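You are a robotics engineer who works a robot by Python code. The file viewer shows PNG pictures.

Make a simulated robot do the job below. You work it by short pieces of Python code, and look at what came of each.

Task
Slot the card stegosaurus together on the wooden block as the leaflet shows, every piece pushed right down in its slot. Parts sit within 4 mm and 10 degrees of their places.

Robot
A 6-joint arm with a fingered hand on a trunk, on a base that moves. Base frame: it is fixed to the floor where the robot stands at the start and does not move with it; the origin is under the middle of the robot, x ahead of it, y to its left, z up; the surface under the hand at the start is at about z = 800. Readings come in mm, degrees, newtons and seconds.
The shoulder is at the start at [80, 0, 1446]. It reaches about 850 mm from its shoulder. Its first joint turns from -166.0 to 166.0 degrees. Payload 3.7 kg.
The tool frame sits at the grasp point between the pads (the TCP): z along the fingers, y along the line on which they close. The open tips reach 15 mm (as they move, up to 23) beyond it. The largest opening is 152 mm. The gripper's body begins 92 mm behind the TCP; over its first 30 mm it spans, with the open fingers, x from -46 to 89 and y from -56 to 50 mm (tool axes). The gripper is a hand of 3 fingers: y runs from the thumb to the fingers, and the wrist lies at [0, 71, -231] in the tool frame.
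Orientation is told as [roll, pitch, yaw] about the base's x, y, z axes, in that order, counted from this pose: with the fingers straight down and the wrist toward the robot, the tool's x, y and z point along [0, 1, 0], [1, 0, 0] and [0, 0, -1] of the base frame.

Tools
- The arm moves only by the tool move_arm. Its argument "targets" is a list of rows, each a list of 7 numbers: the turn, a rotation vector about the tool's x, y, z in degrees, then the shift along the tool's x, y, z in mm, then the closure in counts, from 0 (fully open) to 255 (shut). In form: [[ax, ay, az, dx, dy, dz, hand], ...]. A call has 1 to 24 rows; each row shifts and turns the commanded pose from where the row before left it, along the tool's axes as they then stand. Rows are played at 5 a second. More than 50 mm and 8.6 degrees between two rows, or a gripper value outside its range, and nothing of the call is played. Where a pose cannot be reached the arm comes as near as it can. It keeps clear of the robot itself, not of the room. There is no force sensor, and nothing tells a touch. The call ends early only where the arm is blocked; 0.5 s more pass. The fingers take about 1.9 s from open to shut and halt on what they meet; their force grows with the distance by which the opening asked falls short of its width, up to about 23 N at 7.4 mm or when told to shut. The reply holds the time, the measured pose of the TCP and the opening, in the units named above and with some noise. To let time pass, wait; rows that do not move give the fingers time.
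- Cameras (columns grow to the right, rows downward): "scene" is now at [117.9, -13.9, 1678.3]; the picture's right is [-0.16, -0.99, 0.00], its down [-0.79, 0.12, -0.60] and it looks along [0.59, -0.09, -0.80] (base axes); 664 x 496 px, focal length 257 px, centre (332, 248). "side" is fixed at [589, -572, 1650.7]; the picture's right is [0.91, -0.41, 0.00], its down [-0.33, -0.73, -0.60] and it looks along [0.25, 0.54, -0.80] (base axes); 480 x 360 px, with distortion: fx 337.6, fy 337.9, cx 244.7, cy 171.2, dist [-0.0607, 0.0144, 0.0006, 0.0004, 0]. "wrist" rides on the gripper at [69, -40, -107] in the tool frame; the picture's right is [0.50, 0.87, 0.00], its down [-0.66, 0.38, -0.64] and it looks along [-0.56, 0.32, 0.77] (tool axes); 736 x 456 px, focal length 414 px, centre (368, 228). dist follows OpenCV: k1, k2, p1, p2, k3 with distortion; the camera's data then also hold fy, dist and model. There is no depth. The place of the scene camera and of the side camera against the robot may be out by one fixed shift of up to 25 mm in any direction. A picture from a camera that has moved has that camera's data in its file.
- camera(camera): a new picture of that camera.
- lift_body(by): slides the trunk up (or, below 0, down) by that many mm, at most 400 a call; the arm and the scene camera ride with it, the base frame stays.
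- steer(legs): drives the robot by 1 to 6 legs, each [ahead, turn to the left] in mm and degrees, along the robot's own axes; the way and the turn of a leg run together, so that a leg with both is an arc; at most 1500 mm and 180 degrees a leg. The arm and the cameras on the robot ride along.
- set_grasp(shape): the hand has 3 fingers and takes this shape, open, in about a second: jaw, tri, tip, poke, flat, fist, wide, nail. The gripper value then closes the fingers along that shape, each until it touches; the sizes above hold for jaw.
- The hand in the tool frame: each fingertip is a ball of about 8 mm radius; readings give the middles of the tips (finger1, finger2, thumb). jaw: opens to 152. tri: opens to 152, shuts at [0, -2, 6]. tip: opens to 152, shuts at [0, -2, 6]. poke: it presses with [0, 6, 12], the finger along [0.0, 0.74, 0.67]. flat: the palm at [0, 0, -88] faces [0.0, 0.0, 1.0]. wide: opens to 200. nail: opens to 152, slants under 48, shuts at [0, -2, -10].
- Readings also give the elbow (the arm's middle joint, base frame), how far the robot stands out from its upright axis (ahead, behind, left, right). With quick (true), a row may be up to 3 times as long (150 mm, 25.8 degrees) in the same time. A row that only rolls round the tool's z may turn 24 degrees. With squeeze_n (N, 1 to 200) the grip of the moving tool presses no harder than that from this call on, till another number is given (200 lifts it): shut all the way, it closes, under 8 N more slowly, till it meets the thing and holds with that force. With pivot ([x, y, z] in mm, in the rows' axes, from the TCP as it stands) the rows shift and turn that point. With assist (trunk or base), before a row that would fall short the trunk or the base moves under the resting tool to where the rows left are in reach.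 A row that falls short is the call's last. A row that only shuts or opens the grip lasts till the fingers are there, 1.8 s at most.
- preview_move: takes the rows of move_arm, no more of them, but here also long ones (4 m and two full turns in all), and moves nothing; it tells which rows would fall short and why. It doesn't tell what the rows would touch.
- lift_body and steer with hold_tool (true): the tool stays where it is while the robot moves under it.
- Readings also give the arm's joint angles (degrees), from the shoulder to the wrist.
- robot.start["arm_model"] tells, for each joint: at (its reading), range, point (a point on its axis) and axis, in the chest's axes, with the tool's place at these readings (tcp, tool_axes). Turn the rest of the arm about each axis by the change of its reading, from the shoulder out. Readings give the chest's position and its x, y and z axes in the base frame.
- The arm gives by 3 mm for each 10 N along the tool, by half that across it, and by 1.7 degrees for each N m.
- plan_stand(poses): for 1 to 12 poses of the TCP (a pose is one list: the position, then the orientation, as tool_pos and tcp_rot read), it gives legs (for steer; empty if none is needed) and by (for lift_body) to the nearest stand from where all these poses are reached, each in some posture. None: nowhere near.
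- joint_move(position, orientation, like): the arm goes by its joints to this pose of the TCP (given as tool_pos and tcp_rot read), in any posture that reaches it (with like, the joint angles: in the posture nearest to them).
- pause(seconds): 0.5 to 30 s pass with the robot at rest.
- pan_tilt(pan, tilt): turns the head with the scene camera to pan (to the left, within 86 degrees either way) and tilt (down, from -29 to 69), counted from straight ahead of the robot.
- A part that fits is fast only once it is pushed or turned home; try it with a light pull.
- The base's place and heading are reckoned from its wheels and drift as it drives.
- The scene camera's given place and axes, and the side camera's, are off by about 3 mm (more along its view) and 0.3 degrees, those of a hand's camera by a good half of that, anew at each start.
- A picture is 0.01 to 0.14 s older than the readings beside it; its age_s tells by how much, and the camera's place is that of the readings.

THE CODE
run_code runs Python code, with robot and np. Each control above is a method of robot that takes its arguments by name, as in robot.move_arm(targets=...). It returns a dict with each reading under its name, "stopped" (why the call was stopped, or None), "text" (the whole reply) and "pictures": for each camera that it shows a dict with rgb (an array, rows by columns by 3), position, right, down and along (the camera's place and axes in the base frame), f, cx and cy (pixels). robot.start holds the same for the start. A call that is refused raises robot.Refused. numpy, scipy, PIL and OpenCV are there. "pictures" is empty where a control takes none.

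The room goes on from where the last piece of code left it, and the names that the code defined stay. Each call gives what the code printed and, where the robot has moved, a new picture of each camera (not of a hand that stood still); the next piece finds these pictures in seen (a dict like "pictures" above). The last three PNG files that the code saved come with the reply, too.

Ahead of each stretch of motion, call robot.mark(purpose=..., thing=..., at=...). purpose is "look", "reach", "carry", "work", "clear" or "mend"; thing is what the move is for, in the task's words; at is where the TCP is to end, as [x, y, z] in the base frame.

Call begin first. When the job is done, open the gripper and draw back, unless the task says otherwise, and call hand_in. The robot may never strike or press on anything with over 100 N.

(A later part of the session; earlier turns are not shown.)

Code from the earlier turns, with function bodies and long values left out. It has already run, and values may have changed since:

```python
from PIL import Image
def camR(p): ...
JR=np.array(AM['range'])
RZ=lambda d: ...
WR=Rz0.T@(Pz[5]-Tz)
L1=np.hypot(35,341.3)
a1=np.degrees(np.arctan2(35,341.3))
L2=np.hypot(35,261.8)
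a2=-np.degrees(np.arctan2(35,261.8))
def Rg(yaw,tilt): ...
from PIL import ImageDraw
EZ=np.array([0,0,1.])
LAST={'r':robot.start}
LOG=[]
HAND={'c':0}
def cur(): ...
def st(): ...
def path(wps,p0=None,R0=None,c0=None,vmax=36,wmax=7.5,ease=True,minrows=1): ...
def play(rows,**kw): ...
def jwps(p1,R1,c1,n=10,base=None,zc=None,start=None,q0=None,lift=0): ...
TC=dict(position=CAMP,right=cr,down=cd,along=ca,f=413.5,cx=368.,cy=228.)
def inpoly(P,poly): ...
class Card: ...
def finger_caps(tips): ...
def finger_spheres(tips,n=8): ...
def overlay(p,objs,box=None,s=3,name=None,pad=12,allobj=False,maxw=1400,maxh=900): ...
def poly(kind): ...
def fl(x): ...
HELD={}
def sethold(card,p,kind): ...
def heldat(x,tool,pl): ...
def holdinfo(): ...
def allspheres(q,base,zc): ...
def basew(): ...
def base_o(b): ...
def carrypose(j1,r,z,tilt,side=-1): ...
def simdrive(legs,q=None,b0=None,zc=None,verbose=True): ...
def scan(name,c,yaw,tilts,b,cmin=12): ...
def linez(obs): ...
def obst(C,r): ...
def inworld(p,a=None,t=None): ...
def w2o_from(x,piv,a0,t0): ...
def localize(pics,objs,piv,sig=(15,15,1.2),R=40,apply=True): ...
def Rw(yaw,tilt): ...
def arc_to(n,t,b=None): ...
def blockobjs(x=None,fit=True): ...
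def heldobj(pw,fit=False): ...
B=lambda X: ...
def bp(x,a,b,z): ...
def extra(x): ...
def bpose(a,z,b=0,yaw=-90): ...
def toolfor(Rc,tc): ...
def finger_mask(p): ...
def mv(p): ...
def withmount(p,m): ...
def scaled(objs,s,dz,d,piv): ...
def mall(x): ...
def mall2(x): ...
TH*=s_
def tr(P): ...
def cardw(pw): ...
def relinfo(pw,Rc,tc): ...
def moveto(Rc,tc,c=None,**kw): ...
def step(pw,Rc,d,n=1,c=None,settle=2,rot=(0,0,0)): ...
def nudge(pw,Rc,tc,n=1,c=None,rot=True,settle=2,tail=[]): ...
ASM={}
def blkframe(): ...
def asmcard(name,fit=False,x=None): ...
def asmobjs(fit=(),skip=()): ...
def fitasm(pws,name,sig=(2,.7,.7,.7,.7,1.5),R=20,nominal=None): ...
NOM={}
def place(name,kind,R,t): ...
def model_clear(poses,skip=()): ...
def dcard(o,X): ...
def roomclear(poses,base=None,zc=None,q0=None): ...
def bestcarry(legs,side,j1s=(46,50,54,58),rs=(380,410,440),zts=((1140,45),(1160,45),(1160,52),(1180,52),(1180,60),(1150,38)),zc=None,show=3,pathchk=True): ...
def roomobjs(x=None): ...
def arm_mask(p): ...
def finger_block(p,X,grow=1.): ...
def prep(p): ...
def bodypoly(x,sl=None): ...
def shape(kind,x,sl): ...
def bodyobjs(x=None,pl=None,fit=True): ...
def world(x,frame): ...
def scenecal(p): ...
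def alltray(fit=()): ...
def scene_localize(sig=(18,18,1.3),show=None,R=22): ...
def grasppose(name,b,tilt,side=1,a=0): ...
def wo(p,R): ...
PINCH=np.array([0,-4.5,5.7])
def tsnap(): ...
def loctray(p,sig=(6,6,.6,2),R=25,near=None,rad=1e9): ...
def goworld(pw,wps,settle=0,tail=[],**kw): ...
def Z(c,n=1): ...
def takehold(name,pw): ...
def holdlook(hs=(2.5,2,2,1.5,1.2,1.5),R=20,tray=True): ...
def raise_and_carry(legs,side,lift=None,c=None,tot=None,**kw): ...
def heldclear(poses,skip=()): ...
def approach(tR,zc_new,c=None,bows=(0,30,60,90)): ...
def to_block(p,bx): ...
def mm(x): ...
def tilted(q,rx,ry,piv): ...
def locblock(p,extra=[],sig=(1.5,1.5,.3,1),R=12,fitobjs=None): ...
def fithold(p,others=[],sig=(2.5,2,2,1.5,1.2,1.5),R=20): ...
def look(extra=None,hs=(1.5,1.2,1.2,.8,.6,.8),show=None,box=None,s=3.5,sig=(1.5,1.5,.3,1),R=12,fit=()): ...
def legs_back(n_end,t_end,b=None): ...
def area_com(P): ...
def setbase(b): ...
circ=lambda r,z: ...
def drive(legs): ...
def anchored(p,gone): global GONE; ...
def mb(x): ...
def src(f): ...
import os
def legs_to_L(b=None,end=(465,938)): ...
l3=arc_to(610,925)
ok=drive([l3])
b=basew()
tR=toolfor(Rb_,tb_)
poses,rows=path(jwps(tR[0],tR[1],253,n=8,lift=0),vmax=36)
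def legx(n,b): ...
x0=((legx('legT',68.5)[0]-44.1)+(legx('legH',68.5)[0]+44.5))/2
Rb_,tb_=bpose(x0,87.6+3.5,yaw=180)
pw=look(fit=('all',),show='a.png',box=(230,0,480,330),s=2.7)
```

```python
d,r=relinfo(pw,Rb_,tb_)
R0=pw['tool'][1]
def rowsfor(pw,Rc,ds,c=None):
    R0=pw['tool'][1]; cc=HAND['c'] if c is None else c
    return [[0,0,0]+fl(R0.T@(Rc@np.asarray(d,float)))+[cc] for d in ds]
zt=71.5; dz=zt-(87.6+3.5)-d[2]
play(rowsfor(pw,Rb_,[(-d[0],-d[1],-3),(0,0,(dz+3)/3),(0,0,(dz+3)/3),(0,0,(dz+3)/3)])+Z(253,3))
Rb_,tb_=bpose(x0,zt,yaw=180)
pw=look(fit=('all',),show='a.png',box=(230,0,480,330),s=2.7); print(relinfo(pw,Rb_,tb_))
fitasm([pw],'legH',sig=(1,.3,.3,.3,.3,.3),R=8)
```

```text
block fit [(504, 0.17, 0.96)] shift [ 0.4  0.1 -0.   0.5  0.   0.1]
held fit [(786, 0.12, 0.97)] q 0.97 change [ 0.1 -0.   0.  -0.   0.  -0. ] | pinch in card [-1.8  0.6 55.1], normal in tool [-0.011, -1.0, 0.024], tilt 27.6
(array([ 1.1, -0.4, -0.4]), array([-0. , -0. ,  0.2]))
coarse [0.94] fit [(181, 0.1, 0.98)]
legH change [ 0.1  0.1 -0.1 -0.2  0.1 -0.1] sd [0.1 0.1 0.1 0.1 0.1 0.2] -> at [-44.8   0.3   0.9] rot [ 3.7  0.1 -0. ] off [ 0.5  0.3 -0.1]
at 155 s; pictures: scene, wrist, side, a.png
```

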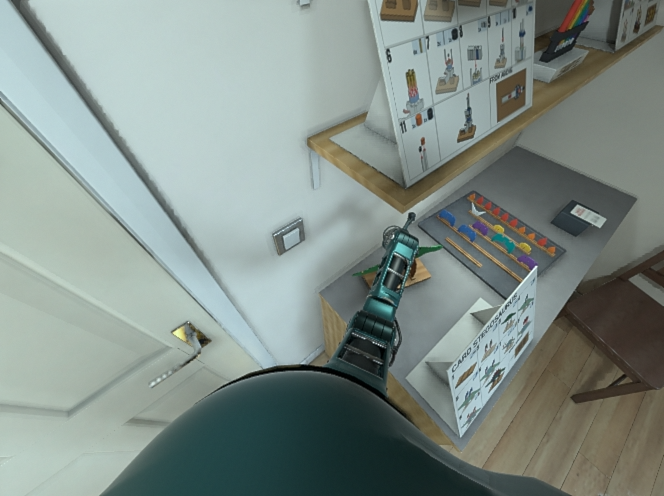

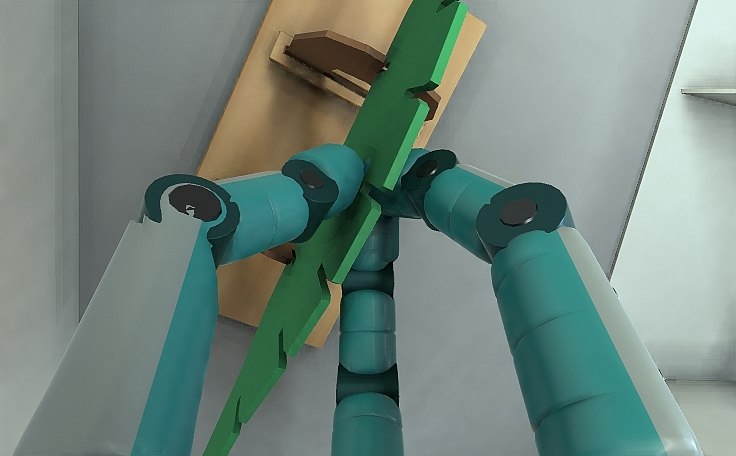

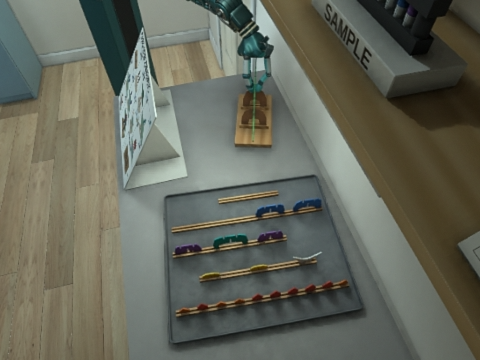

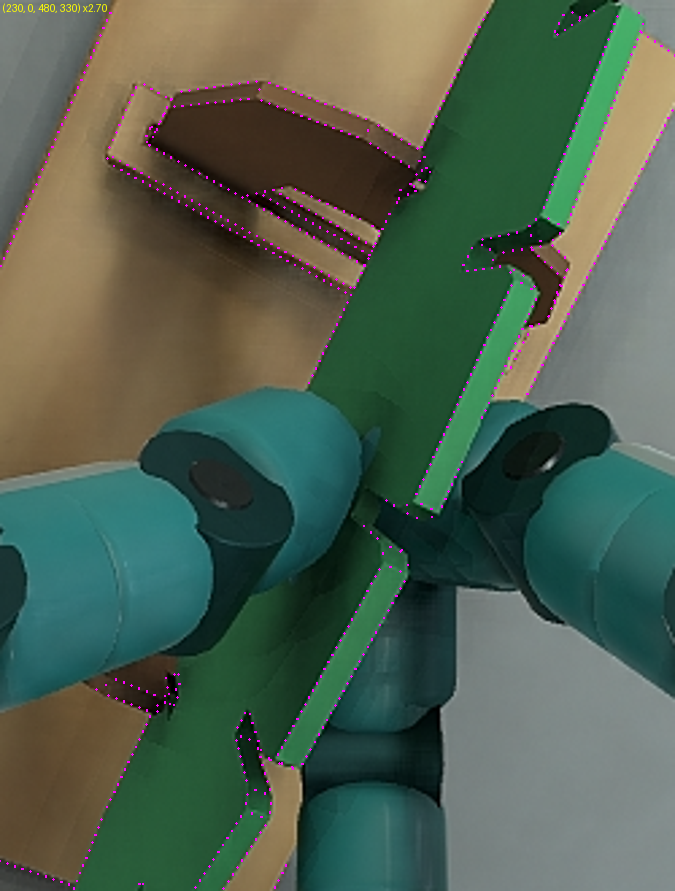

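```python
old=ASM['legT']
fitasm([pw],'legT',sig=(1.2,.1,.1,.2,.2,.1),R=6)
print(legx('legT',68.5),legx('legH',68.5))
x0=((legx('legT',68.5)[0]-44.1)+(legx('legH',68.5)[0]+44.5))/2; print('x0',x0)
overlay(pw,blockobjs()+asmobjs(('all',))+[heldobj(pw,True)],box=(240,210,330,300),s=8,name='b.png')
if abs(x0+3.4)<1.2:
    Rb_,tb_=bpose(x0,zt,yaw=180); d,r=relinfo(pw,Rb_,tb_); print(d)
    play(rowsfor(pw,Rb_,[(-d[0],-d[1]*.7,-.3),(0,0,-2.5),(0,0,-2.5),(0,0,-2)])+Z(253,3))
    Rb_,tb_=bpose(x0,zt+d[2]-7.3,yaw=180)
    pw=look(fit=(),show='a.png',box=(230,0,480,330),s=2.7); print(relinfo(pw,Rb_,tb_))
    fitasm([pw],'legH',sig=(1.5,.3,.3,.3,.3,.3),R=8);fitasm([pw],'legT',sig=(1.5,.1,.1,.2,.2,.1),R=6)
```

```text
coarse [0.75] fit [(30, 0.11, 0.91)]
legT change [-0.2 -0.   0.  -0.1 -0.   0. ] sd [0.1 0.1 0.1 0.1 0.2 0.1] -> at [44.7  0.2  1. ] rot [2.1 0.  0. ] off [0.  0.2 0.3]
[42.2  0.2 69.5] [-49.2   0.2  69.3]
x0 -3.2964524378286733
[ 1.2 -0.4 -0.4]
block fit [(358, 0.15, 0.98)] shift [ 1.1  0.  -0.  -1.2  0.1 -0.1]
held fit [(781, 0.12, 0.98)] q 0.98 change [-0.1 -0.   0.   0.   0.   0. ] | pinch in card [-1.9  0.6 55. ], normal in tool [-0.012, -1.0, 0.025], tilt 27.6
(array([ 0.8, -0.3,  0.7]), array([0.1, 0.2, 0.2]))
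coarse [0.94] fit [(188, 0.08, 0.97)]
legH change [-0.2 -0.1  0.   0.  -0.1  0. ] sd [0.1 0.1 0.1 0.1 0.1 0.2] -> at [-44.9   0.2   1. ] rot [ 3.5 -0.1  0. ] off [ 0.4  0.2 -0. ]
coarse [0.79] fit [(32, 0.16, 0.84)]
legT change [ 0.6 -0.  -0.  -0.1 -0.   0. ] sd [0.1 0.1 0.1 0.1 0.2 0.1] -> at [44.7  0.3  1. ] rot [ 2.6 -0.  -0. ] off [0.  0.3 0.3]
at 157 s; pictures: scene, wrist, side, b.png, a.png
```

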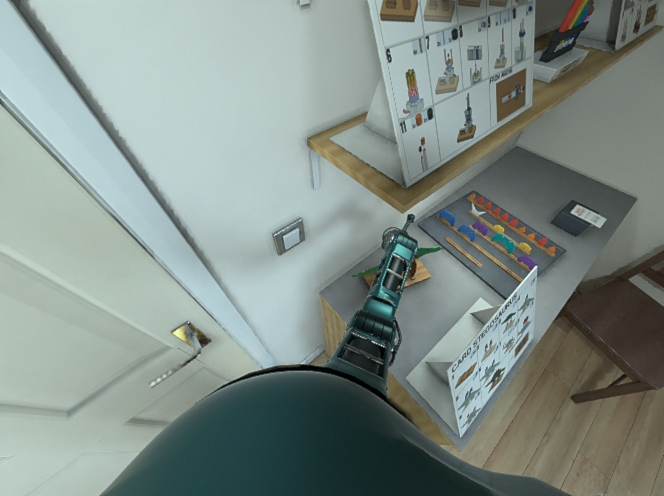

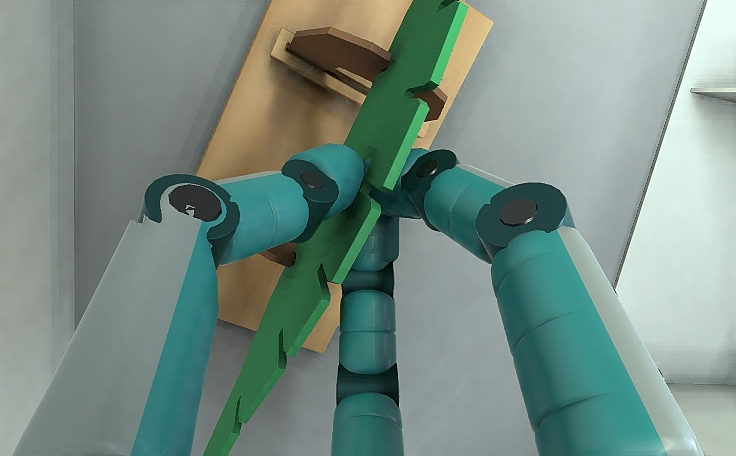

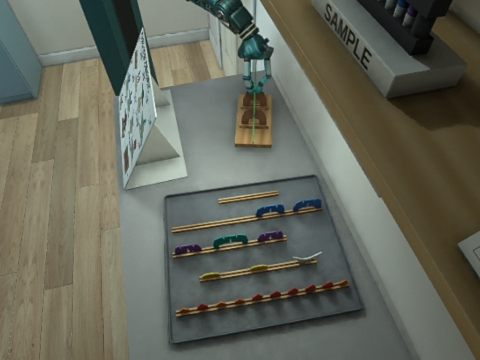

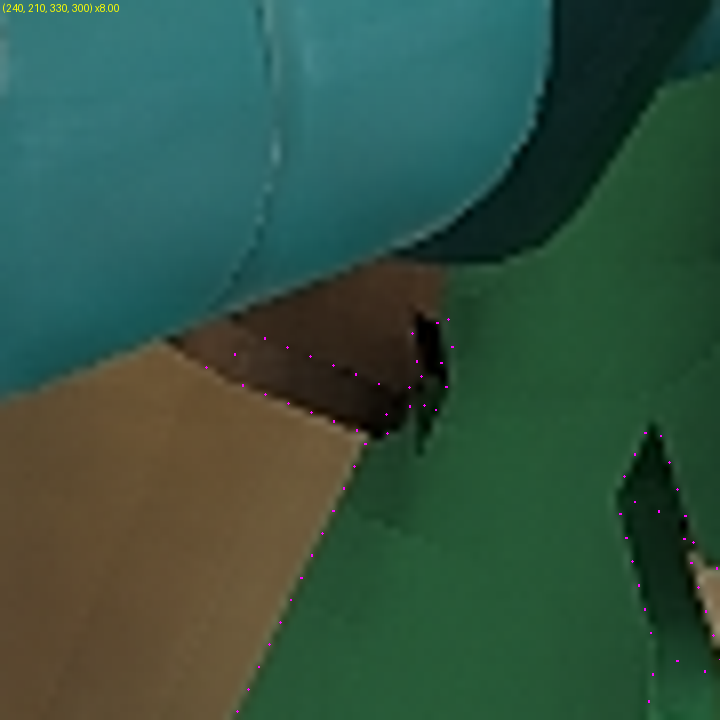

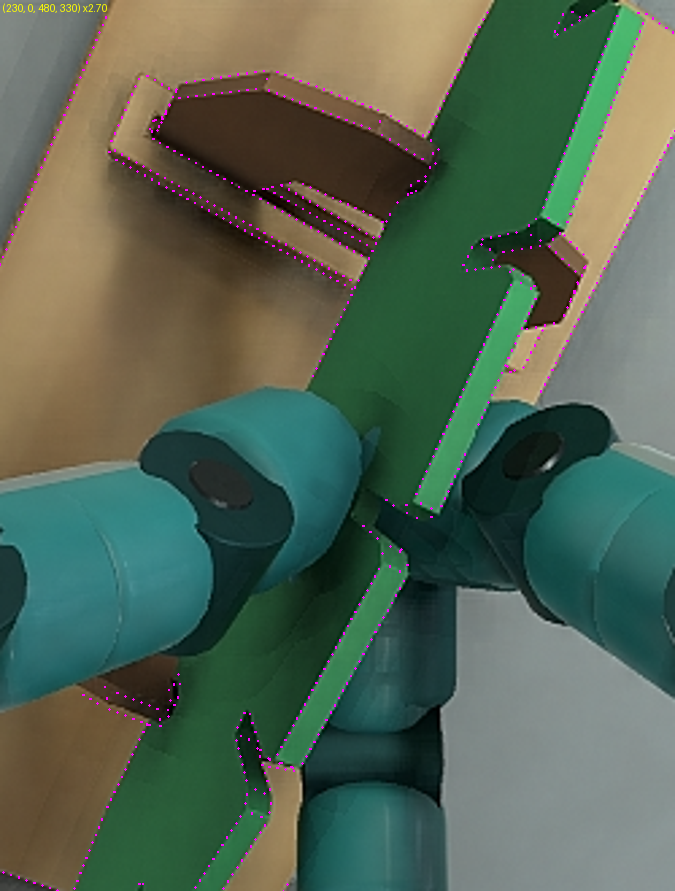

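```python
Rb_,tb_=bpose(-0.3,53.3,yaw=180); d,r=relinfo(pw,Rb_,tb_); print(d)
robot.mark(purpose='work',thing='green body',at=fl(toolfor(Rb_,tb_)[0]))
play(rowsfor(pw,Rb_,[(-d[0]/2,-d[1]/2,-2.5),(-d[0]/2,-d[1]/2,-2.5),(0,0,-(d[2]-5)/2),(0,0,-(d[2]-5)/2),(0,0,-1.5),(0,0,-1.5)])+Z(253,3))
for k in ('legH','legT'): ASM[k]=(ASM[k][0],NOM[k][0],ASM[k][2])
pw=look(fit=(),show='a.png',box=(230,0,480,330),s=2.7); print(relinfo(pw,Rb_,tb_))
fitasm([pw],'legH',sig=(1.5,.3,.3,.3,.3,.3),R=8);fitasm([pw],'legT',sig=(1.5,.1,.1,.2,.2,.1),R=6)
overlay(pw,blockobjs()+asmobjs(('all',))+[heldobj(pw,True)],box=(230,0,480,330),s=2.7,name='a.png'); st()
```

```text
[ 3.8 -0.3 11.2]
block fit [(362, 0.14, 0.99)] shift [ 0.   0.3  0.   0.6  0.  -0. ]
held fit [(784, 0.13, 0.98)] q 0.98 change [-0.4 -0.1 -0.1  0.   0.   0.1] | pinch in card [-1.9  0.6 54.9], normal in tool [-0.013, -0.999, 0.031], tilt 27.5
(array([-0.2, -0.2, -0.2]), array([-0.2, -0.1,  0.1]))
coarse [0.94] fit [(192, 0.08, 0.98)]
legH change [-0.4 -0.1 -0.  -0.1 -0.2 -0. ] sd [0.1 0.1 0.1 0.1 0.1 0.2] -> at [-45.    0.3   0.9] rot [-0.4 -0.1 -0. ] off [ 0.2  0.3 -0.1]
coarse [0.82] fit [(60, 0.09, 0.97)]
legT change [-0.6  0.   0.   0.   0.   0. ] sd [0.1 0.1 0.1 0.1 0.2 0.1] -> at [44.7  0.3  1. ] rot [-0.6  0.   0. ] off [0.  0.3 0.3]
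{'t': 158.5, 'tool_pos': [921.8, 209.6, 935.1], 'tcp_rot': [27.7, 1.6, 152.7], 'width': 3.7, 'fingertips': [[4.4, 3.1, 4.6], [-6.3, 3.3, 2.2], [-0.2, -9.4, 6.3]], 'joint angles': [32.3, 31.8, 0.0, 57.6, 19.0, -43.6, 116.2], 'robot x, y, heading': [700.1, 846.8, -40.6], 'chest position': [703.3, 843.1, 1447.2]}
at 159 s; pictures: scene, wrist, side, a.png
```

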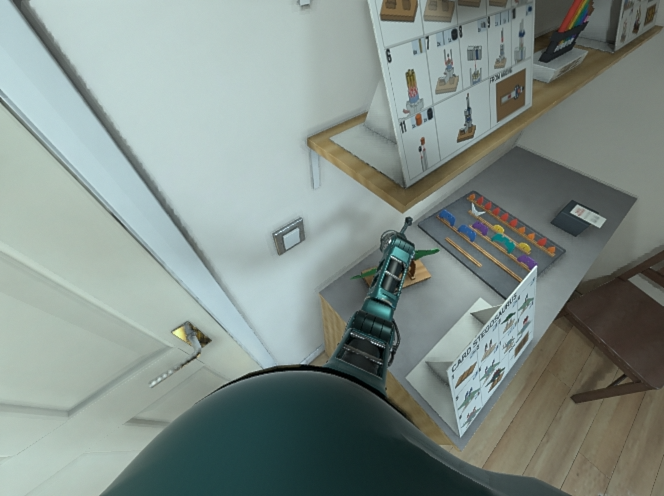

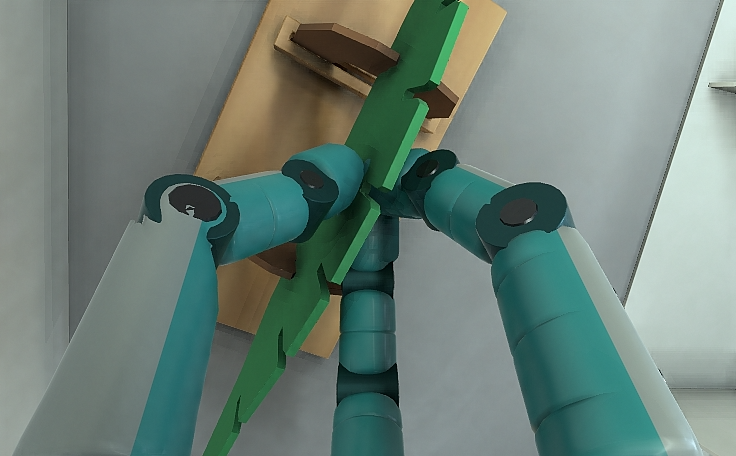

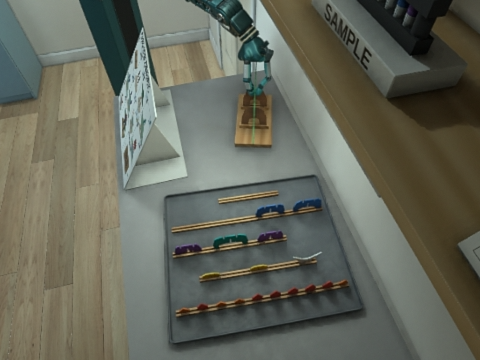

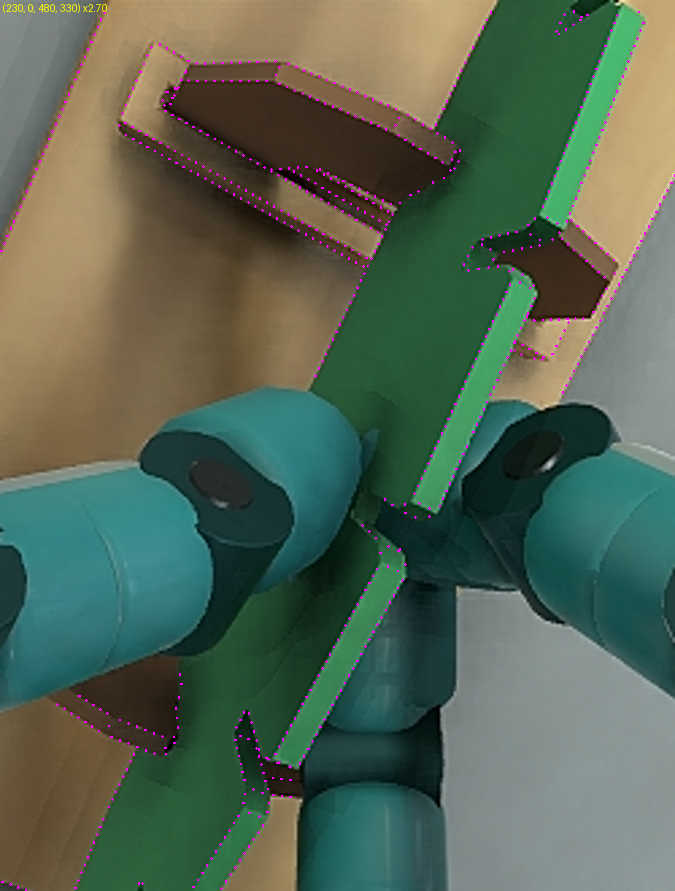

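```python
play(rowsfor(pw,Rb_,[(0,0,2.5),(0,0,2.5)])+Z(253,3))
p=tsnap(); pq=locblock(p,[],sig=(1.5,1.5,.3,1),R=10); fithold(pq,blockobjs(fit=False)+asmobjs(),sig=(1.5,1.2,1.2,.8,.6,.8),R=12); print(relinfo(pq,Rb_,tb_))
keep=dict(ASM)
fitasm([pq],'legH',sig=(1.,.3,.3,.3,.3,1.5),R=8); ASM.update(keep); pw=pq
```

```text
block fit [(379, 0.15, 0.81)] shift [-1.2 -1.5  0.  -0.3  0.1 -0.1]
held fit [(776, 0.13, 0.98)] q 0.98 change [ 0.4 -0.   0.1 -0.  -0.  -0. ] | pinch in card [-1.9  0.6 55. ], normal in tool [-0.011, -1.0, 0.025], tilt 27.5
(array([-0.9, -0.3,  1.6]), array([0.1, 0. , 0.2]))
coarse [0.93] fit [(193, 0.1, 0.98)]
legH change [-0.3  0.   0.  -0.1  0.1 -0. ] sd [0.1 0.1 0.1 0.1 0.1 0.3] -> at [-44.9   0.4   0.9] rot [-0.6 -0.  -0. ] off [ 0.4  0.4 -0.1]
at 160 s; pictures: scene, wrist, side
```

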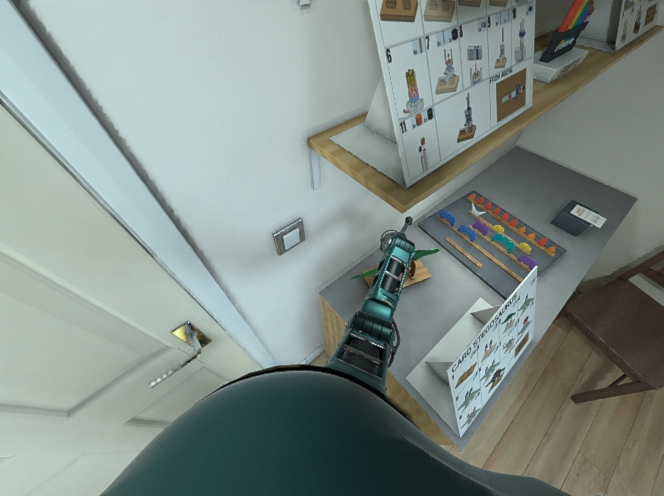

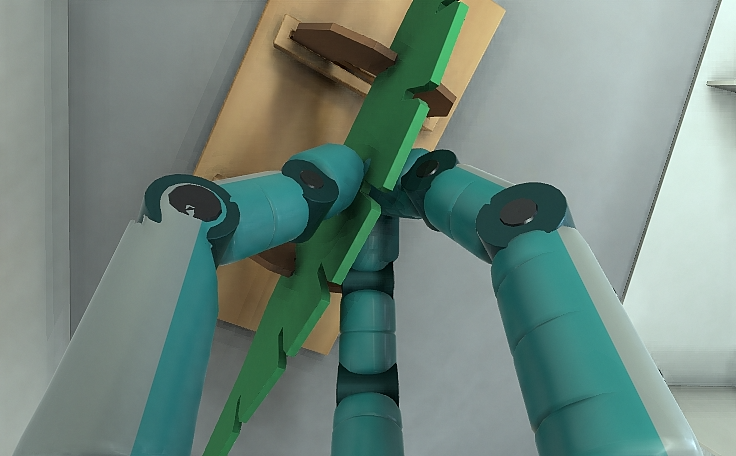

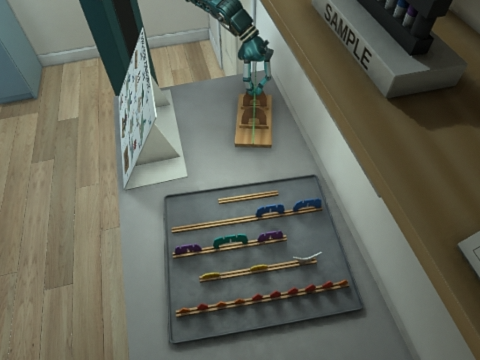

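```python
d,r=relinfo(pw,Rb_,tb_)
play(rowsfor(pw,Rb_,[(-d[0]*.6,-d[1]*.5,-2.2),(0,0,-2.)])+Z(253,2)+rowsfor(pw,Rb_,[(0,0,1.8)]))
robot.mark(purpose='clear',thing='green body',at=fl(cur()[0]+EZ*70))
play(Z(238)+Z(205)); st()
place('body','body',RZ(180),[-0.3,0.2,53.1]); HELD.clear()
play(rowsfor(pw,Rb_,[(0,0,12),(0,0,24),(0,0,24),(0,0,12)],c=195)+Z(195,2))
pw=look(fit=(),sig=(2,2,.3,1))
fitasm([pw],'body',sig=(1.5,.5,.5,2,.5,.7),R=10)
fitasm([pw],'legH',sig=(1.5,.3,.3,.3,.3,.3),R=8);fitasm([pw],'legT',sig=(1.5,.3,.3,.3,.3,.3),R=8)
overlay(pw,blockobjs()+asmobjs(('all',)),box=(170,0,560,456),s=2,name='a.png')
```

```text
{'t': 162.5, 'tool_pos': [921.7, 210.1, 933.2], 'tcp_rot': [27.4, 1.6, 152.7], 'width': 30.4, 'fingertips': [[19.6, 10.7, 6.1], [-20.2, 11.6, 5.7], [0.2, -23.3, 5.7]], 'joint angles': [32.3, 31.8, 0.0, 57.5, 19.0, -43.7, 116.2], 'robot x, y, heading': [700.1, 846.8, -40.6], 'chest position': [702.0, 841.9, 1447.1]}
block fit [(420, 0.15, 0.99)] shift [ 0.6  1.3 -0.1  0.5  0.1 -0.1]
coarse [0.9] fit [(712, 0.1, 0.98)]
body change [ 0.1 -0.  -0.   0.1 -0.1  0.4] sd [0.  0.1 0.  0.1 0.  0.2] -> at [-0.4  0.3 53.5] rot [ 0.1 -0.  -0. ] off [-0.1  0.1  0.4]
coarse [0.88] fit [(131, 0.09, 0.98)]
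legH change [ 0.5 -0.  -0.   0.1  0.1 -0.1] sd [0.1 0.1 0.1 0.2 0.2 0.3] -> at [-44.9   0.3   0.9] rot [ 0.2 -0.1 -0.1] off [ 0.3  0.3 -0.1]
coarse [0.75] fit [(62, 0.15, 0.98)]
legT change [ 0.5 -0.   0.   0.  -0.  -0. ] sd [0.1 0.2 0.2 0.2 0.2 0.3] -> at [44.6  0.3  1. ] rot [-0.1 -0.   0. ] off [0.  0.3 0.3]
at 164 s; pictures: scene, wrist, side, a.png
```

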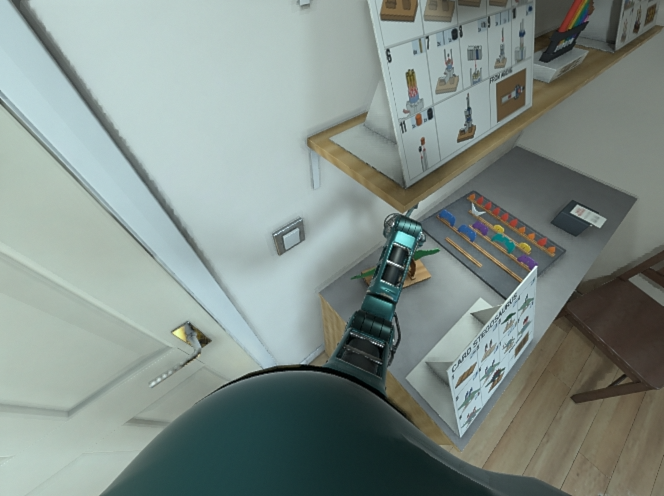

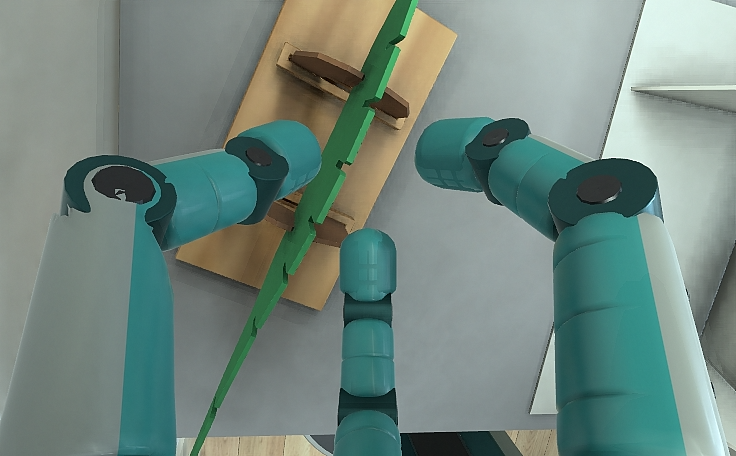

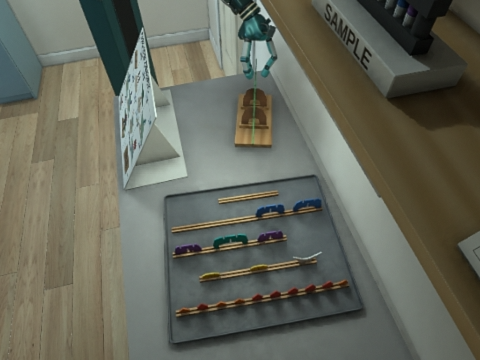

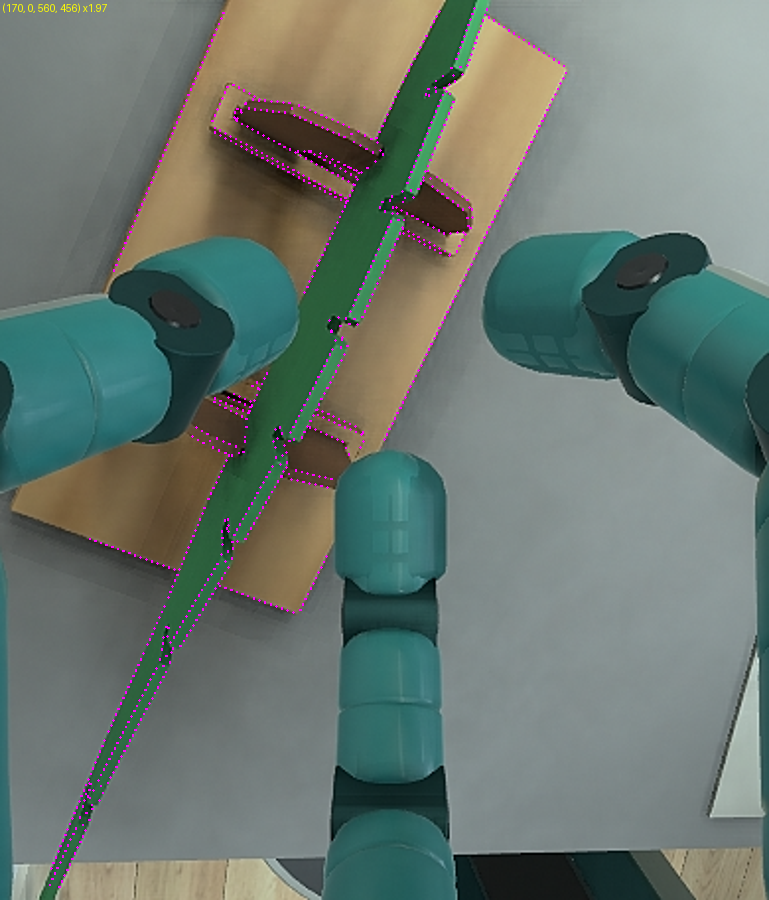

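```python
print(np.round(finger_spheres([[7,4,6],[-7,4,6],[0,-13,6]],4),1))
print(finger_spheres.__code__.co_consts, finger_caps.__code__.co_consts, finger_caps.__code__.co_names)
seenc={}
for l in LOG:
    if 'fingertips' in l: seenc.setdefault(round(l['width']),np.round(l['fingertips'],1).tolist())
for k in sorted(seenc): print(k,seenc[k])
print(L1,L2,a1,a2,JR,WR)
p=robot.camera(camera='side')['pictures']['side']; Image.fromarray(p['rgb']).crop((200,0,320,160)).resize((840,1120),Image.BICUBIC).save('a.png')
```

```text
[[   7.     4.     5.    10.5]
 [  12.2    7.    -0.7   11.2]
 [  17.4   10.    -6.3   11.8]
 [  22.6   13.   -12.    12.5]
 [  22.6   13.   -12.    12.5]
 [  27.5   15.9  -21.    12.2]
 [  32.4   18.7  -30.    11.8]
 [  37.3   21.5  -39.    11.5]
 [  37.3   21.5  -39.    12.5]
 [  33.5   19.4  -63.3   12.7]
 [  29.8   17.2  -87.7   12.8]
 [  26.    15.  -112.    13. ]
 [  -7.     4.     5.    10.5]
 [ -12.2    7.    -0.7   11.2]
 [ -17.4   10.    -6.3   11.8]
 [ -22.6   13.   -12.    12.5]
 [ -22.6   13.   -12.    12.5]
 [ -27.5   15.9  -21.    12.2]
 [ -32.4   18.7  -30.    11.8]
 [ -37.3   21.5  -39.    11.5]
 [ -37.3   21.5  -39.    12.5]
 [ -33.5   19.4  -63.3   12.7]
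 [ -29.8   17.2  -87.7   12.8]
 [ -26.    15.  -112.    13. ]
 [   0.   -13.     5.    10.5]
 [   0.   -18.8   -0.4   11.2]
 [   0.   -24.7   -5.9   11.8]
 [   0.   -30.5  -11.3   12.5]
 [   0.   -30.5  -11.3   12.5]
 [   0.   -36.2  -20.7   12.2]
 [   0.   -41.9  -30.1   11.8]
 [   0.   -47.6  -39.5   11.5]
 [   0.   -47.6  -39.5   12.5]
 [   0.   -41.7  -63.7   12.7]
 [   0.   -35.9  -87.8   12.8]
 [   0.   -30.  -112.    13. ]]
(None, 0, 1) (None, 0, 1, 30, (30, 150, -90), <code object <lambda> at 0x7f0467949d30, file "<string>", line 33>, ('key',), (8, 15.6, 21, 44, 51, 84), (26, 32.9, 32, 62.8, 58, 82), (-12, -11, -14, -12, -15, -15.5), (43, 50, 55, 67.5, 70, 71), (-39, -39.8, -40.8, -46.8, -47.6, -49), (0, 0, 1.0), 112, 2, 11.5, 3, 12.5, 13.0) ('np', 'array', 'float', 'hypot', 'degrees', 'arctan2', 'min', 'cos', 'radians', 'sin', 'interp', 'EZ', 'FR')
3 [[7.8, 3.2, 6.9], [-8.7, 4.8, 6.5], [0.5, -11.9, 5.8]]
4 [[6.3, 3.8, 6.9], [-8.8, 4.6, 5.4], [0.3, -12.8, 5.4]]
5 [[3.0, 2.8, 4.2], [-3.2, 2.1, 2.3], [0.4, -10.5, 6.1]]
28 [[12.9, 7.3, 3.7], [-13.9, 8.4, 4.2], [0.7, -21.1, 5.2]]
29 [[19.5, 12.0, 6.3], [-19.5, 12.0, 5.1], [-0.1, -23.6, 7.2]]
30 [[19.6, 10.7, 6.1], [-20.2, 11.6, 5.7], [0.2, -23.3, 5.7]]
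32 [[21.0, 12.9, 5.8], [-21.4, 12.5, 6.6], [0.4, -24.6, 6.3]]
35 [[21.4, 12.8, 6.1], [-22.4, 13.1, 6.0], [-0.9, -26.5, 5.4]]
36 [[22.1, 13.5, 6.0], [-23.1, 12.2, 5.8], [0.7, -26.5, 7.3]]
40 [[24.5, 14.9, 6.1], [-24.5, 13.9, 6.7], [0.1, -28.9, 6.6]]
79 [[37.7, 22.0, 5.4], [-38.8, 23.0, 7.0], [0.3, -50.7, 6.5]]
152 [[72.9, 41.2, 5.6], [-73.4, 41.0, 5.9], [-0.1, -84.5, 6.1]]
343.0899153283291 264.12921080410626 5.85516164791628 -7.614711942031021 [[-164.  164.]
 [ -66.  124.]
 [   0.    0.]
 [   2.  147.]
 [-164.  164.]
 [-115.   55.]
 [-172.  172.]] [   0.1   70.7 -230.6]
at 164 s; pictures: a.png
```

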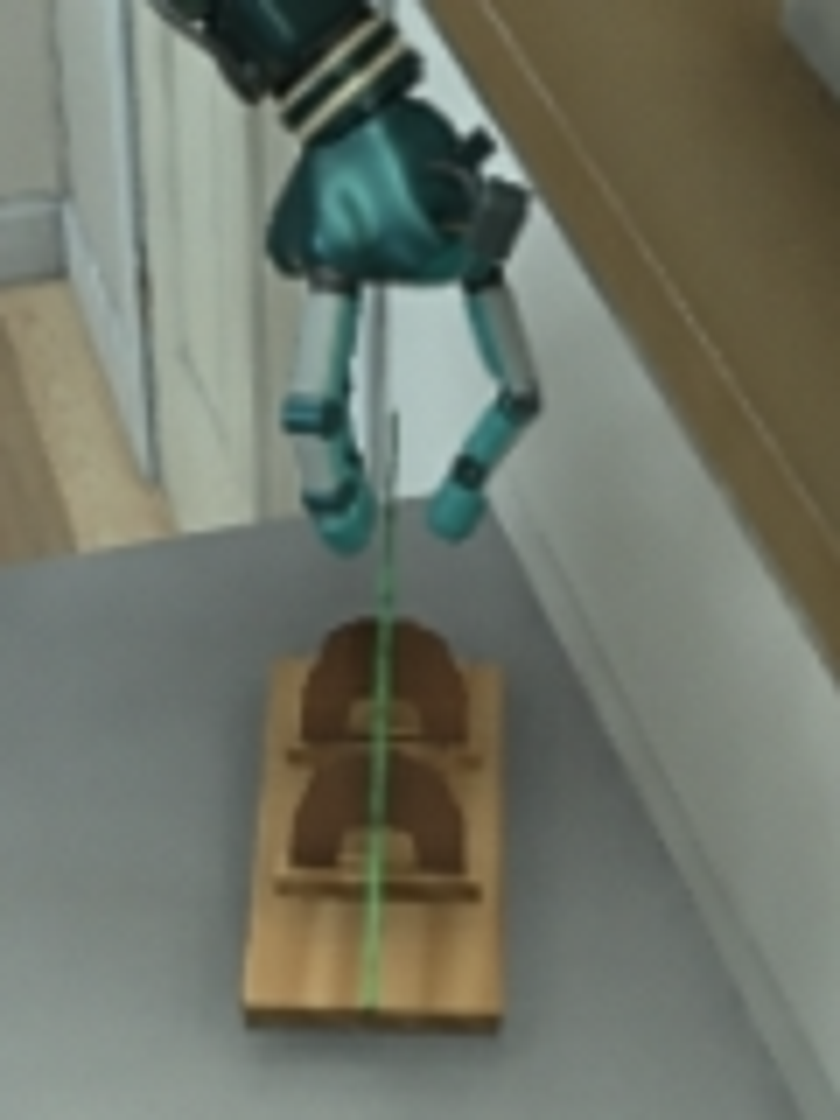

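```python
def tips_at(c):
    r=np.interp(c,[0,120,195,205,222,255],[84,50,26.2,23.0,17.7,8]); return [[r*.866,r*.5,6],[-r*.866,r*.5,6],[0,-r,6]]
TIPS_HELD=[[[7.1,4.4,6],[-10,4.8,6],[0,-13.2,6]],[[4.4,3.1,4.6],[-6,3,3.5],[0,-10,6.3]]]
def fsph(tips,shr=1.5):
    S=finger_spheres(tips,6); S[:,3]-=shr; return np.vstack([S,[[76,-44,-116,24],[0,0,-125,48]]])
B0=np.array([-0.3,0.2,53.3])
SLOT={'spk':(-159.6,29.6),'yelT':(-99.8,36.8),'purT':(-59.7,50.2),'blueT':(-29.9,61.0),'teal':(0,65.1),'blueH':(29.55,60.8),'purH':(59.35,50.6),'yelH':(103.25,29.7)}
KIND={'spk':'spk','yelT':'yel','yelH':'yel','purT':'pur','purH':'pur','blueT':'blue','blueH':'blue','teal':'teal'}
SEND={'teal':52.8,'blue':46.1,'pur':37.1,'yel':17.5,'spk':15.6,'red':11.4,'org':11.0}
RTOP={'teal':57.6,'blue':51.2,'pur':41.9}
PLAN={k:(KIND[k],RZ(-90),B0+[-a,0,b-SEND[KIND[k]]]) for k,(a,b) in SLOT.items()}
for k in ['purT','blueT','teal','blueH','purH']:
    kd='org' if k[0]=='p' else 'red'
    for s,nm in((1,'F'),(-1,'W')): PLAN[k+nm]=(kd,RZ(180),PLAN[k][2]+[0,s*16,RTOP[KIND[k]]-SEND[kd]])
def plancard(k):
    kind,R,t=PLAN[k]; Rb,tb=blkframe(); return Card(poly(kind),TH,Rb@R,tb+Rb@t,name=k)
def toolon(c,a,b,tilt,side):
    R=c.R@Rg(90*side,-side*tilt); return c.w([a,0,b])-R@PINCH,R
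def gap(t,R,tips,objs,shr=1.5):
    S=fsph(tips,shr); C=S[:,:3]@R.T+t; return {o.name:round(float((dcard(o,C)-S[:,3]).min()),1) for o in objs}
def inside(kind,P):
    pl=poly(kind); pl=pl[~((np.abs(np.abs(pl[:,0])-16)<3.6)&(pl[:,1]>RTOP.get(kind,99)-1))] if kind in RTOP else pl
    a=pl; e=np.roll(a,-1,0)-a; t=np.clip(((P[:,None]-a)*e).sum(-1)/(e*e).sum(-1),0,1); d=np.linalg.norm(P[:,None]-a-t[...,None]*e,axis=-1).min(1); return np.where(inpoly(P,a),d,-d)
def contacts(a,b,tilt,w=8.5):
    u=np.array([np.cos(np.radians(tilt)),np.sin(np.radians(tilt))]); return np.array([[a,b]])+np.outer([-w,0,w],u)
base_objs=asmobjs()
for k,nb in [('teal',[]),('blueT',['teal']),('purT',['blueT','teal']),('yelT',['purT']),('yelH',['purH']),('spk',['yelT'])]:
    c=plancard(k); objs=base_objs+[plancard(n) for n in nb]
    for side in (1,-1):
        for tilt in (10,20,30,40):
            res=[]
            for a in np.arange(-38,0.1,2):
                for b in np.arange(10,66,2):
                    m=inside(KIND[k],contacts(a,b,tilt)).min()
                    if m<3: continue
                    for h in (0,3,6,9,12,15,18,21,24):
                        t,R=toolon(c,a,b,tilt,side); g=gap(t+EZ*h,R,tips_at(230),objs)
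                        if min(g.values())>2: res.append((h,-min(g.values()),a,b,round(m,1))); break
            res.sort(); print(k,side,tilt,[tuple(float(x) for x in r) for r in res[:3]])
```

```text
teal 1 10 [(12.0, -2.9, -28.0, 58.0, 4.0), (12.0, -2.4, -26.0, 60.0, 3.8), (15.0, -3.4, -28.0, 56.0, 4.4)]
teal 1 20 [(3.0, -2.2, -28.0, 60.0, 4.2), (3.0, -2.1, -30.0, 56.0, 3.0), (6.0, -2.7, -26.0, 62.0, 3.5)]
teal 1 30 [(0.0, -6.2, -30.0, 60.0, 3.2), (0.0, -5.7, -30.0, 58.0, 3.5), (0.0, -5.2, -34.0, 26.0, 3.5)]
teal 1 40 [(0.0, -12.4, -36.0, 32.0, 3.1), (0.0, -11.0, -34.0, 44.0, 3.1), (0.0, -10.6, -34.0, 42.0, 3.5)]
teal -1 10 [(12.0, -2.9, -28.0, 58.0, 4.0), (12.0, -2.4, -26.0, 60.0, 3.8), (15.0, -3.4, -28.0, 56.0, 4.4)]
teal -1 20 [(3.0, -2.2, -28.0, 60.0, 4.2), (3.0, -2.1, -30.0, 56.0, 3.0), (6.0, -2.7, -28.0, 58.0, 4.6)]
teal -1 30 [(0.0, -6.2, -30.0, 60.0, 3.2), (0.0, -5.7, -30.0, 58.0, 3.5), (0.0, -5.2, -34.0, 26.0, 3.5)]
teal -1 40 [(0.0, -12.4, -36.0, 32.0, 3.1), (0.0, -11.0, -34.0, 44.0, 3.1), (0.0, -10.6, -34.0, 42.0, 3.5)]
blueT 1 10 [(15.0, -2.8, -18.0, 56.0, 3.6), (15.0, -2.3, -16.0, 56.0, 3.8), (15.0, -2.3, -14.0, 56.0, 3.8)]
blueT 1 20 [(15.0, -4.4, -22.0, 54.0, 4.1), (15.0, -4.0, -20.0, 54.0, 4.4), (15.0, -3.2, -24.0, 52.0, 3.6)]
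blueT 1 30 [(12.0, -2.4, -24.0, 54.0, 3.0), (15.0, -4.1, -22.0, 54.0, 3.0), (15.0, -3.7, -20.0, 54.0, 3.0)]
blueT 1 40 [(15.0, -3.8, -26.0, 52.0, 3.7), (15.0, -3.0, -24.0, 52.0, 3.8), (15.0, -2.3, -26.0, 50.0, 4.1)]
blueT -1 10 [(18.0, -2.8, -4.0, 56.0, 3.8), (18.0, -2.5, -2.0, 56.0, 3.8), (18.0, -2.5, 0.0, 56.0, 3.8)]
blueT -1 20 [(18.0, -3.4, -24.0, 52.0, 3.6), (18.0, -3.3, -22.0, 54.0, 4.1), (18.0, -2.4, -24.0, 50.0, 4.1)]
blueT -1 30 [(9.0, -2.4, -24.0, 54.0, 3.0), (9.0, -2.2, -26.0, 48.0, 3.4), (12.0, -2.7, -24.0, 52.0, 4.5)]
blueT -1 40 [(0.0, -3.3, -26.0, 52.0, 3.7), (0.0, -2.8, -26.0, 50.0, 4.1), (0.0, -2.3, -24.0, 52.0, 3.8)]
purT 1 10 [(15.0, -2.5, -14.0, 48.0, 3.3), (18.0, -3.4, -14.0, 46.0, 5.3), (18.0, -3.1, -16.0, 46.0, 3.8)]
purT 1 20 [(18.0, -2.7, -14.0, 46.0, 3.8), (18.0, -2.6, -18.0, 46.0, 3.0), (18.0, -2.6, -16.0, 46.0, 3.8)]
purT 1 30 [(21.0, -2.8, -18.0, 44.0, 4.4), (21.0, -2.8, -16.0, 44.0, 4.5), (21.0, -2.8, -14.0, 44.0, 4.5)]
purT 1 40 [(21.0, -2.4, -20.0, 44.0, 3.3), (24.0, -4.5, -18.0, 44.0, 3.3), (24.0, -4.5, -16.0, 44.0, 3.3)]
purT -1 10 [(18.0, -2.8, -2.0, 48.0, 3.3), (18.0, -2.8, 0.0, 48.0, 3.3), (21.0, -3.4, -2.0, 46.0, 5.3)]
purT -1 20 [(21.0, -2.9, -4.0, 46.0, 3.8), (21.0, -2.7, -2.0, 46.0, 3.8), (21.0, -2.1, 0.0, 46.0, 3.8)]
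purT -1 30 [(24.0, -4.5, -18.0, 44.0, 4.4), (24.0, -3.9, -16.0, 44.0, 4.5), (24.0, -3.8, -20.0, 42.0, 3.0)]
purT -1 40 [(18.0, -3.1, -20.0, 44.0, 3.3), (18.0, -2.6, -24.0, 30.0, 3.2), (21.0, -3.8, -20.0, 42.0, 4.1)]
yelT 1 10 [(24.0, -4.0, -4.0, 28.0, 3.8), (24.0, -3.7, -8.0, 26.0, 3.3), (24.0, -3.7, -2.0, 28.0, 3.8)]
yelT 1 20 [(21.0, -2.9, -10.0, 26.0, 3.2), (24.0, -3.7, -8.0, 26.0, 4.3), (24.0, -3.5, -10.0, 24.0, 3.5)]
yelT 1 30 [(24.0, -3.5, -10.0, 24.0, 4.3), (24.0, -2.3, -12.0, 18.0, 3.1), (24.0, -2.3, -10.0, 22.0, 4.6)]
yelT 1 40 [(18.0, -2.4, -12.0, 24.0, 3.3), (21.0, -2.7, -12.0, 22.0, 3.6), (24.0, -3.6, -10.0, 24.0, 3.8)]
yelT -1 10 [(15.0, -2.8, 0.0, 28.0, 3.8), (15.0, -2.5, -2.0, 28.0, 3.8), (18.0, -3.0, -2.0, 26.0, 5.8)]
yelT -1 20 [(18.0, -3.8, -2.0, 26.0, 4.3), (18.0, -2.4, -4.0, 26.0, 4.3), (18.0, -2.1, 0.0, 26.0, 4.3)]
yelT -1 30 [(21.0, -4.2, -4.0, 24.0, 5.0), (21.0, -3.4, -6.0, 24.0, 5.0), (21.0, -3.3, -2.0, 24.0, 5.0)]
yelT -1 40 [(18.0, -2.1, -4.0, 24.0, 3.8), (21.0, -4.7, -6.0, 24.0, 3.8), (21.0, -4.5, -12.0, 24.0, 3.3)]
yelH 1 10 [(15.0, -2.6, 0.0, 28.0, 3.8), (18.0, -2.6, -2.0, 28.0, 3.8), (18.0, -2.6, 0.0, 26.0, 5.7)]
yelH 1 20 [(18.0, -2.1, -2.0, 26.0, 4.3), (18.0, -2.1, 0.0, 24.0, 6.3), (18.0, -2.1, 0.0, 26.0, 4.3)]
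yelH 1 30 [(21.0, -3.1, -2.0, 24.0, 5.0), (24.0, -4.2, -4.0, 24.0, 5.0), (24.0, -3.4, -6.0, 24.0, 5.0)]
yelH 1 40 [(21.0, -2.6, -4.0, 24.0, 3.8), (24.0, -4.6, -6.0, 24.0, 3.8), (24.0, -4.3, -12.0, 24.0, 3.3)]
yelH -1 10 []
yelH -1 20 [(24.0, -3.0, -10.0, 26.0, 3.2)]
yelH -1 30 []
yelH -1 40 [(21.0, -2.5, -12.0, 24.0, 3.3), (24.0, -2.8, -12.0, 22.0, 3.6), (24.0, -2.2, -12.0, 20.0, 3.9)]
spk 1 10 [(15.0, -2.3, -6.0, 24.0, 3.3), (18.0, -4.5, -4.0, 24.0, 4.0), (18.0, -4.2, -2.0, 24.0, 4.6)]
spk 1 20 [(18.0, -4.2, -2.0, 24.0, 3.1), (18.0, -4.2, 0.0, 24.0, 3.7), (18.0, -3.2, -6.0, 22.0, 3.8)]
spk 1 30 [(18.0, -2.2, -2.0, 22.0, 3.5), (18.0, -2.1, 0.0, 22.0, 4.1), (21.0, -4.1, -6.0, 20.0, 3.5)]
spk 1 40 [(21.0, -3.4, -4.0, 20.0, 3.4), (21.0, -2.5, -2.0, 20.0, 4.0), (24.0, -4.4, -4.0, 18.0, 3.2)]
spk -1 10 [(18.0, -4.6, -6.0, 24.0, 3.3), (18.0, -4.1, -4.0, 24.0, 4.0), (18.0, -3.8, -2.0, 24.0, 4.6)]
spk -1 20 [(18.0, -3.8, -2.0, 24.0, 3.1), (18.0, -3.8, 0.0, 24.0, 3.7), (18.0, -2.7, -6.0, 22.0, 3.8)]
spk -1 30 [(21.0, -4.7, -2.0, 22.0, 3.5), (21.0, -3.7, -6.0, 20.0, 3.5), (21.0, -3.7, 0.0, 22.0, 4.1)]
spk -1 40 [(21.0, -3.0, -4.0, 20.0, 3.4), (21.0, -2.6, -2.0, 20.0, 4.0), (24.0, -4.0, -4.0, 18.0, 3.2)]
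at 164 s; pictures: none, as the robot has not moved
```

```python
for l in LOG[:22]: print(l['t'],l['width'],np.round(l['fingertips'],1).tolist(),{k:v for k,v in l.items() if 'shape' in k or 'grasp' in k})
print(LOG[-1].keys())
for cp in finger_caps(LAST['r']['fingertips']): print([np.round(x,1).tolist() for x in cp])
def drawfing(p,rad,s=2,name='a.png'):
    im=Image.fromarray(p['rgb']).resize((736*s,456*s),Image.BICUBIC); d=ImageDraw.Draw(im)
    for cp in finger_caps(p['state']['fingertips']):
        for X in cp[:2]:
            ci=(np.array(X)-TC['position'])@camR(TC).T; L=np.linalg.norm(ci); dd=ci/L; e1=np.cross(dd,[0,1,.01]); e1/=np.linalg.norm(e1); e2=np.cross(dd,e1); th=np.linspace(0,2*np.pi,40)
            P=ci+rad*(np.cos(th)[:,None]*e1+np.sin(th)[:,None]*e2); uv=(P[:,:2]/P[:,2:]*413.5+[368,228])*s
            d.line([tuple(q) for q in uv],fill=(255,0,255))
    im.save(name)
drawfing(LAST['wrist'],8.5)
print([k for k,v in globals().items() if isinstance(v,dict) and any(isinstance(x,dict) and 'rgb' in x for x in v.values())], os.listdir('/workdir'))
```

```text
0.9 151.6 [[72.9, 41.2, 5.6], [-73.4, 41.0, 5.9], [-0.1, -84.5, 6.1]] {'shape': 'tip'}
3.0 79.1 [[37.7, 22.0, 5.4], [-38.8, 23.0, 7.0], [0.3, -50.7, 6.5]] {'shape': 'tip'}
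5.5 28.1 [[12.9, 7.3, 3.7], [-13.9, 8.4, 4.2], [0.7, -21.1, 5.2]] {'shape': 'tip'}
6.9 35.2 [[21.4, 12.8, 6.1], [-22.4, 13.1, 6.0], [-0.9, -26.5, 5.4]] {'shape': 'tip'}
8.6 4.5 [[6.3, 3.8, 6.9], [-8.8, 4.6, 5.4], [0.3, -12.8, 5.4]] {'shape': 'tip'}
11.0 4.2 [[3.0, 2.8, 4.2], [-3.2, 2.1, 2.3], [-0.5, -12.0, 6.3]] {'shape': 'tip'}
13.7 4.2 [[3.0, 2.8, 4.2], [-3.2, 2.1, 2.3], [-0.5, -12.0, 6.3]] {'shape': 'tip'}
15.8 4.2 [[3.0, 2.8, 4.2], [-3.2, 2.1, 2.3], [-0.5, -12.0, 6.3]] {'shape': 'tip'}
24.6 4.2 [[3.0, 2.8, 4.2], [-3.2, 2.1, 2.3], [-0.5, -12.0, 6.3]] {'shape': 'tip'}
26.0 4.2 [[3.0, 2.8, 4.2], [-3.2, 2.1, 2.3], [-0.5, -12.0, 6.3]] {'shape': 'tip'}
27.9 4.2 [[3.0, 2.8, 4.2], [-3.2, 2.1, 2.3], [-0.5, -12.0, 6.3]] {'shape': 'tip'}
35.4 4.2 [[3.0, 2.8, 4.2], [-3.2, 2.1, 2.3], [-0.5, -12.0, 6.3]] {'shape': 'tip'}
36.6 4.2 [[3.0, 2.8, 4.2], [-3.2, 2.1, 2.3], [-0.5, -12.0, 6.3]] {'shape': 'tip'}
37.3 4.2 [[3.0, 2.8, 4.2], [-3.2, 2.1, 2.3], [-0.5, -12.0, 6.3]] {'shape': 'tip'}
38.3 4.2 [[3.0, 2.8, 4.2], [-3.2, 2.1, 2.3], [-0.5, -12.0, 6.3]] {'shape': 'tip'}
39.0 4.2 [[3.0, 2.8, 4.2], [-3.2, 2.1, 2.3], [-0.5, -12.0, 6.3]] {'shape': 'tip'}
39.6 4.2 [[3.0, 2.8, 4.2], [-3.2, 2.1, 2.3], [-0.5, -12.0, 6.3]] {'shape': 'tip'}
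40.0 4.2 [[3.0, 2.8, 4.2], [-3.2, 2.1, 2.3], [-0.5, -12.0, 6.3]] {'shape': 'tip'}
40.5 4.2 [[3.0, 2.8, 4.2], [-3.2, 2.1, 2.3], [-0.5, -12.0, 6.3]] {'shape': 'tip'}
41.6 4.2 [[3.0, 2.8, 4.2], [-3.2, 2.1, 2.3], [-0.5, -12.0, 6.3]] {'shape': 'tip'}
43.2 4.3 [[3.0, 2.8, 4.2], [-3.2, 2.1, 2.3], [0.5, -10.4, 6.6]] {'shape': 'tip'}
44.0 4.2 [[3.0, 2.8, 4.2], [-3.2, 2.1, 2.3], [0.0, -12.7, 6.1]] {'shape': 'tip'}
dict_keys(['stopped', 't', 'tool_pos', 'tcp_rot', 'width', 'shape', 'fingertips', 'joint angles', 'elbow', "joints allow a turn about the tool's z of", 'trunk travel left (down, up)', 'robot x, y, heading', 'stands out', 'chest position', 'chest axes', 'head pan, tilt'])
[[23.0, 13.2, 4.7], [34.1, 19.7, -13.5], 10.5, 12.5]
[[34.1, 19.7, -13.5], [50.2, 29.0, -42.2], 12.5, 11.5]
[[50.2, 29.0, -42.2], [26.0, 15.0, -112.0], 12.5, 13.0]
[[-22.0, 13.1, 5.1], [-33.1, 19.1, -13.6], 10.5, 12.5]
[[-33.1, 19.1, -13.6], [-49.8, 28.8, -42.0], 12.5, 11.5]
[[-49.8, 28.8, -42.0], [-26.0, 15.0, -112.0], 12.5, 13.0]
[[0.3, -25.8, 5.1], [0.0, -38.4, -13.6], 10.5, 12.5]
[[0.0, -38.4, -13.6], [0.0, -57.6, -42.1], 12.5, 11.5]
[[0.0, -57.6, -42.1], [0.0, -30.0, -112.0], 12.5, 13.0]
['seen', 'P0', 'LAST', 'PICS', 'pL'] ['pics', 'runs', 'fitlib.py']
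at 164 s; pictures: a.png
```

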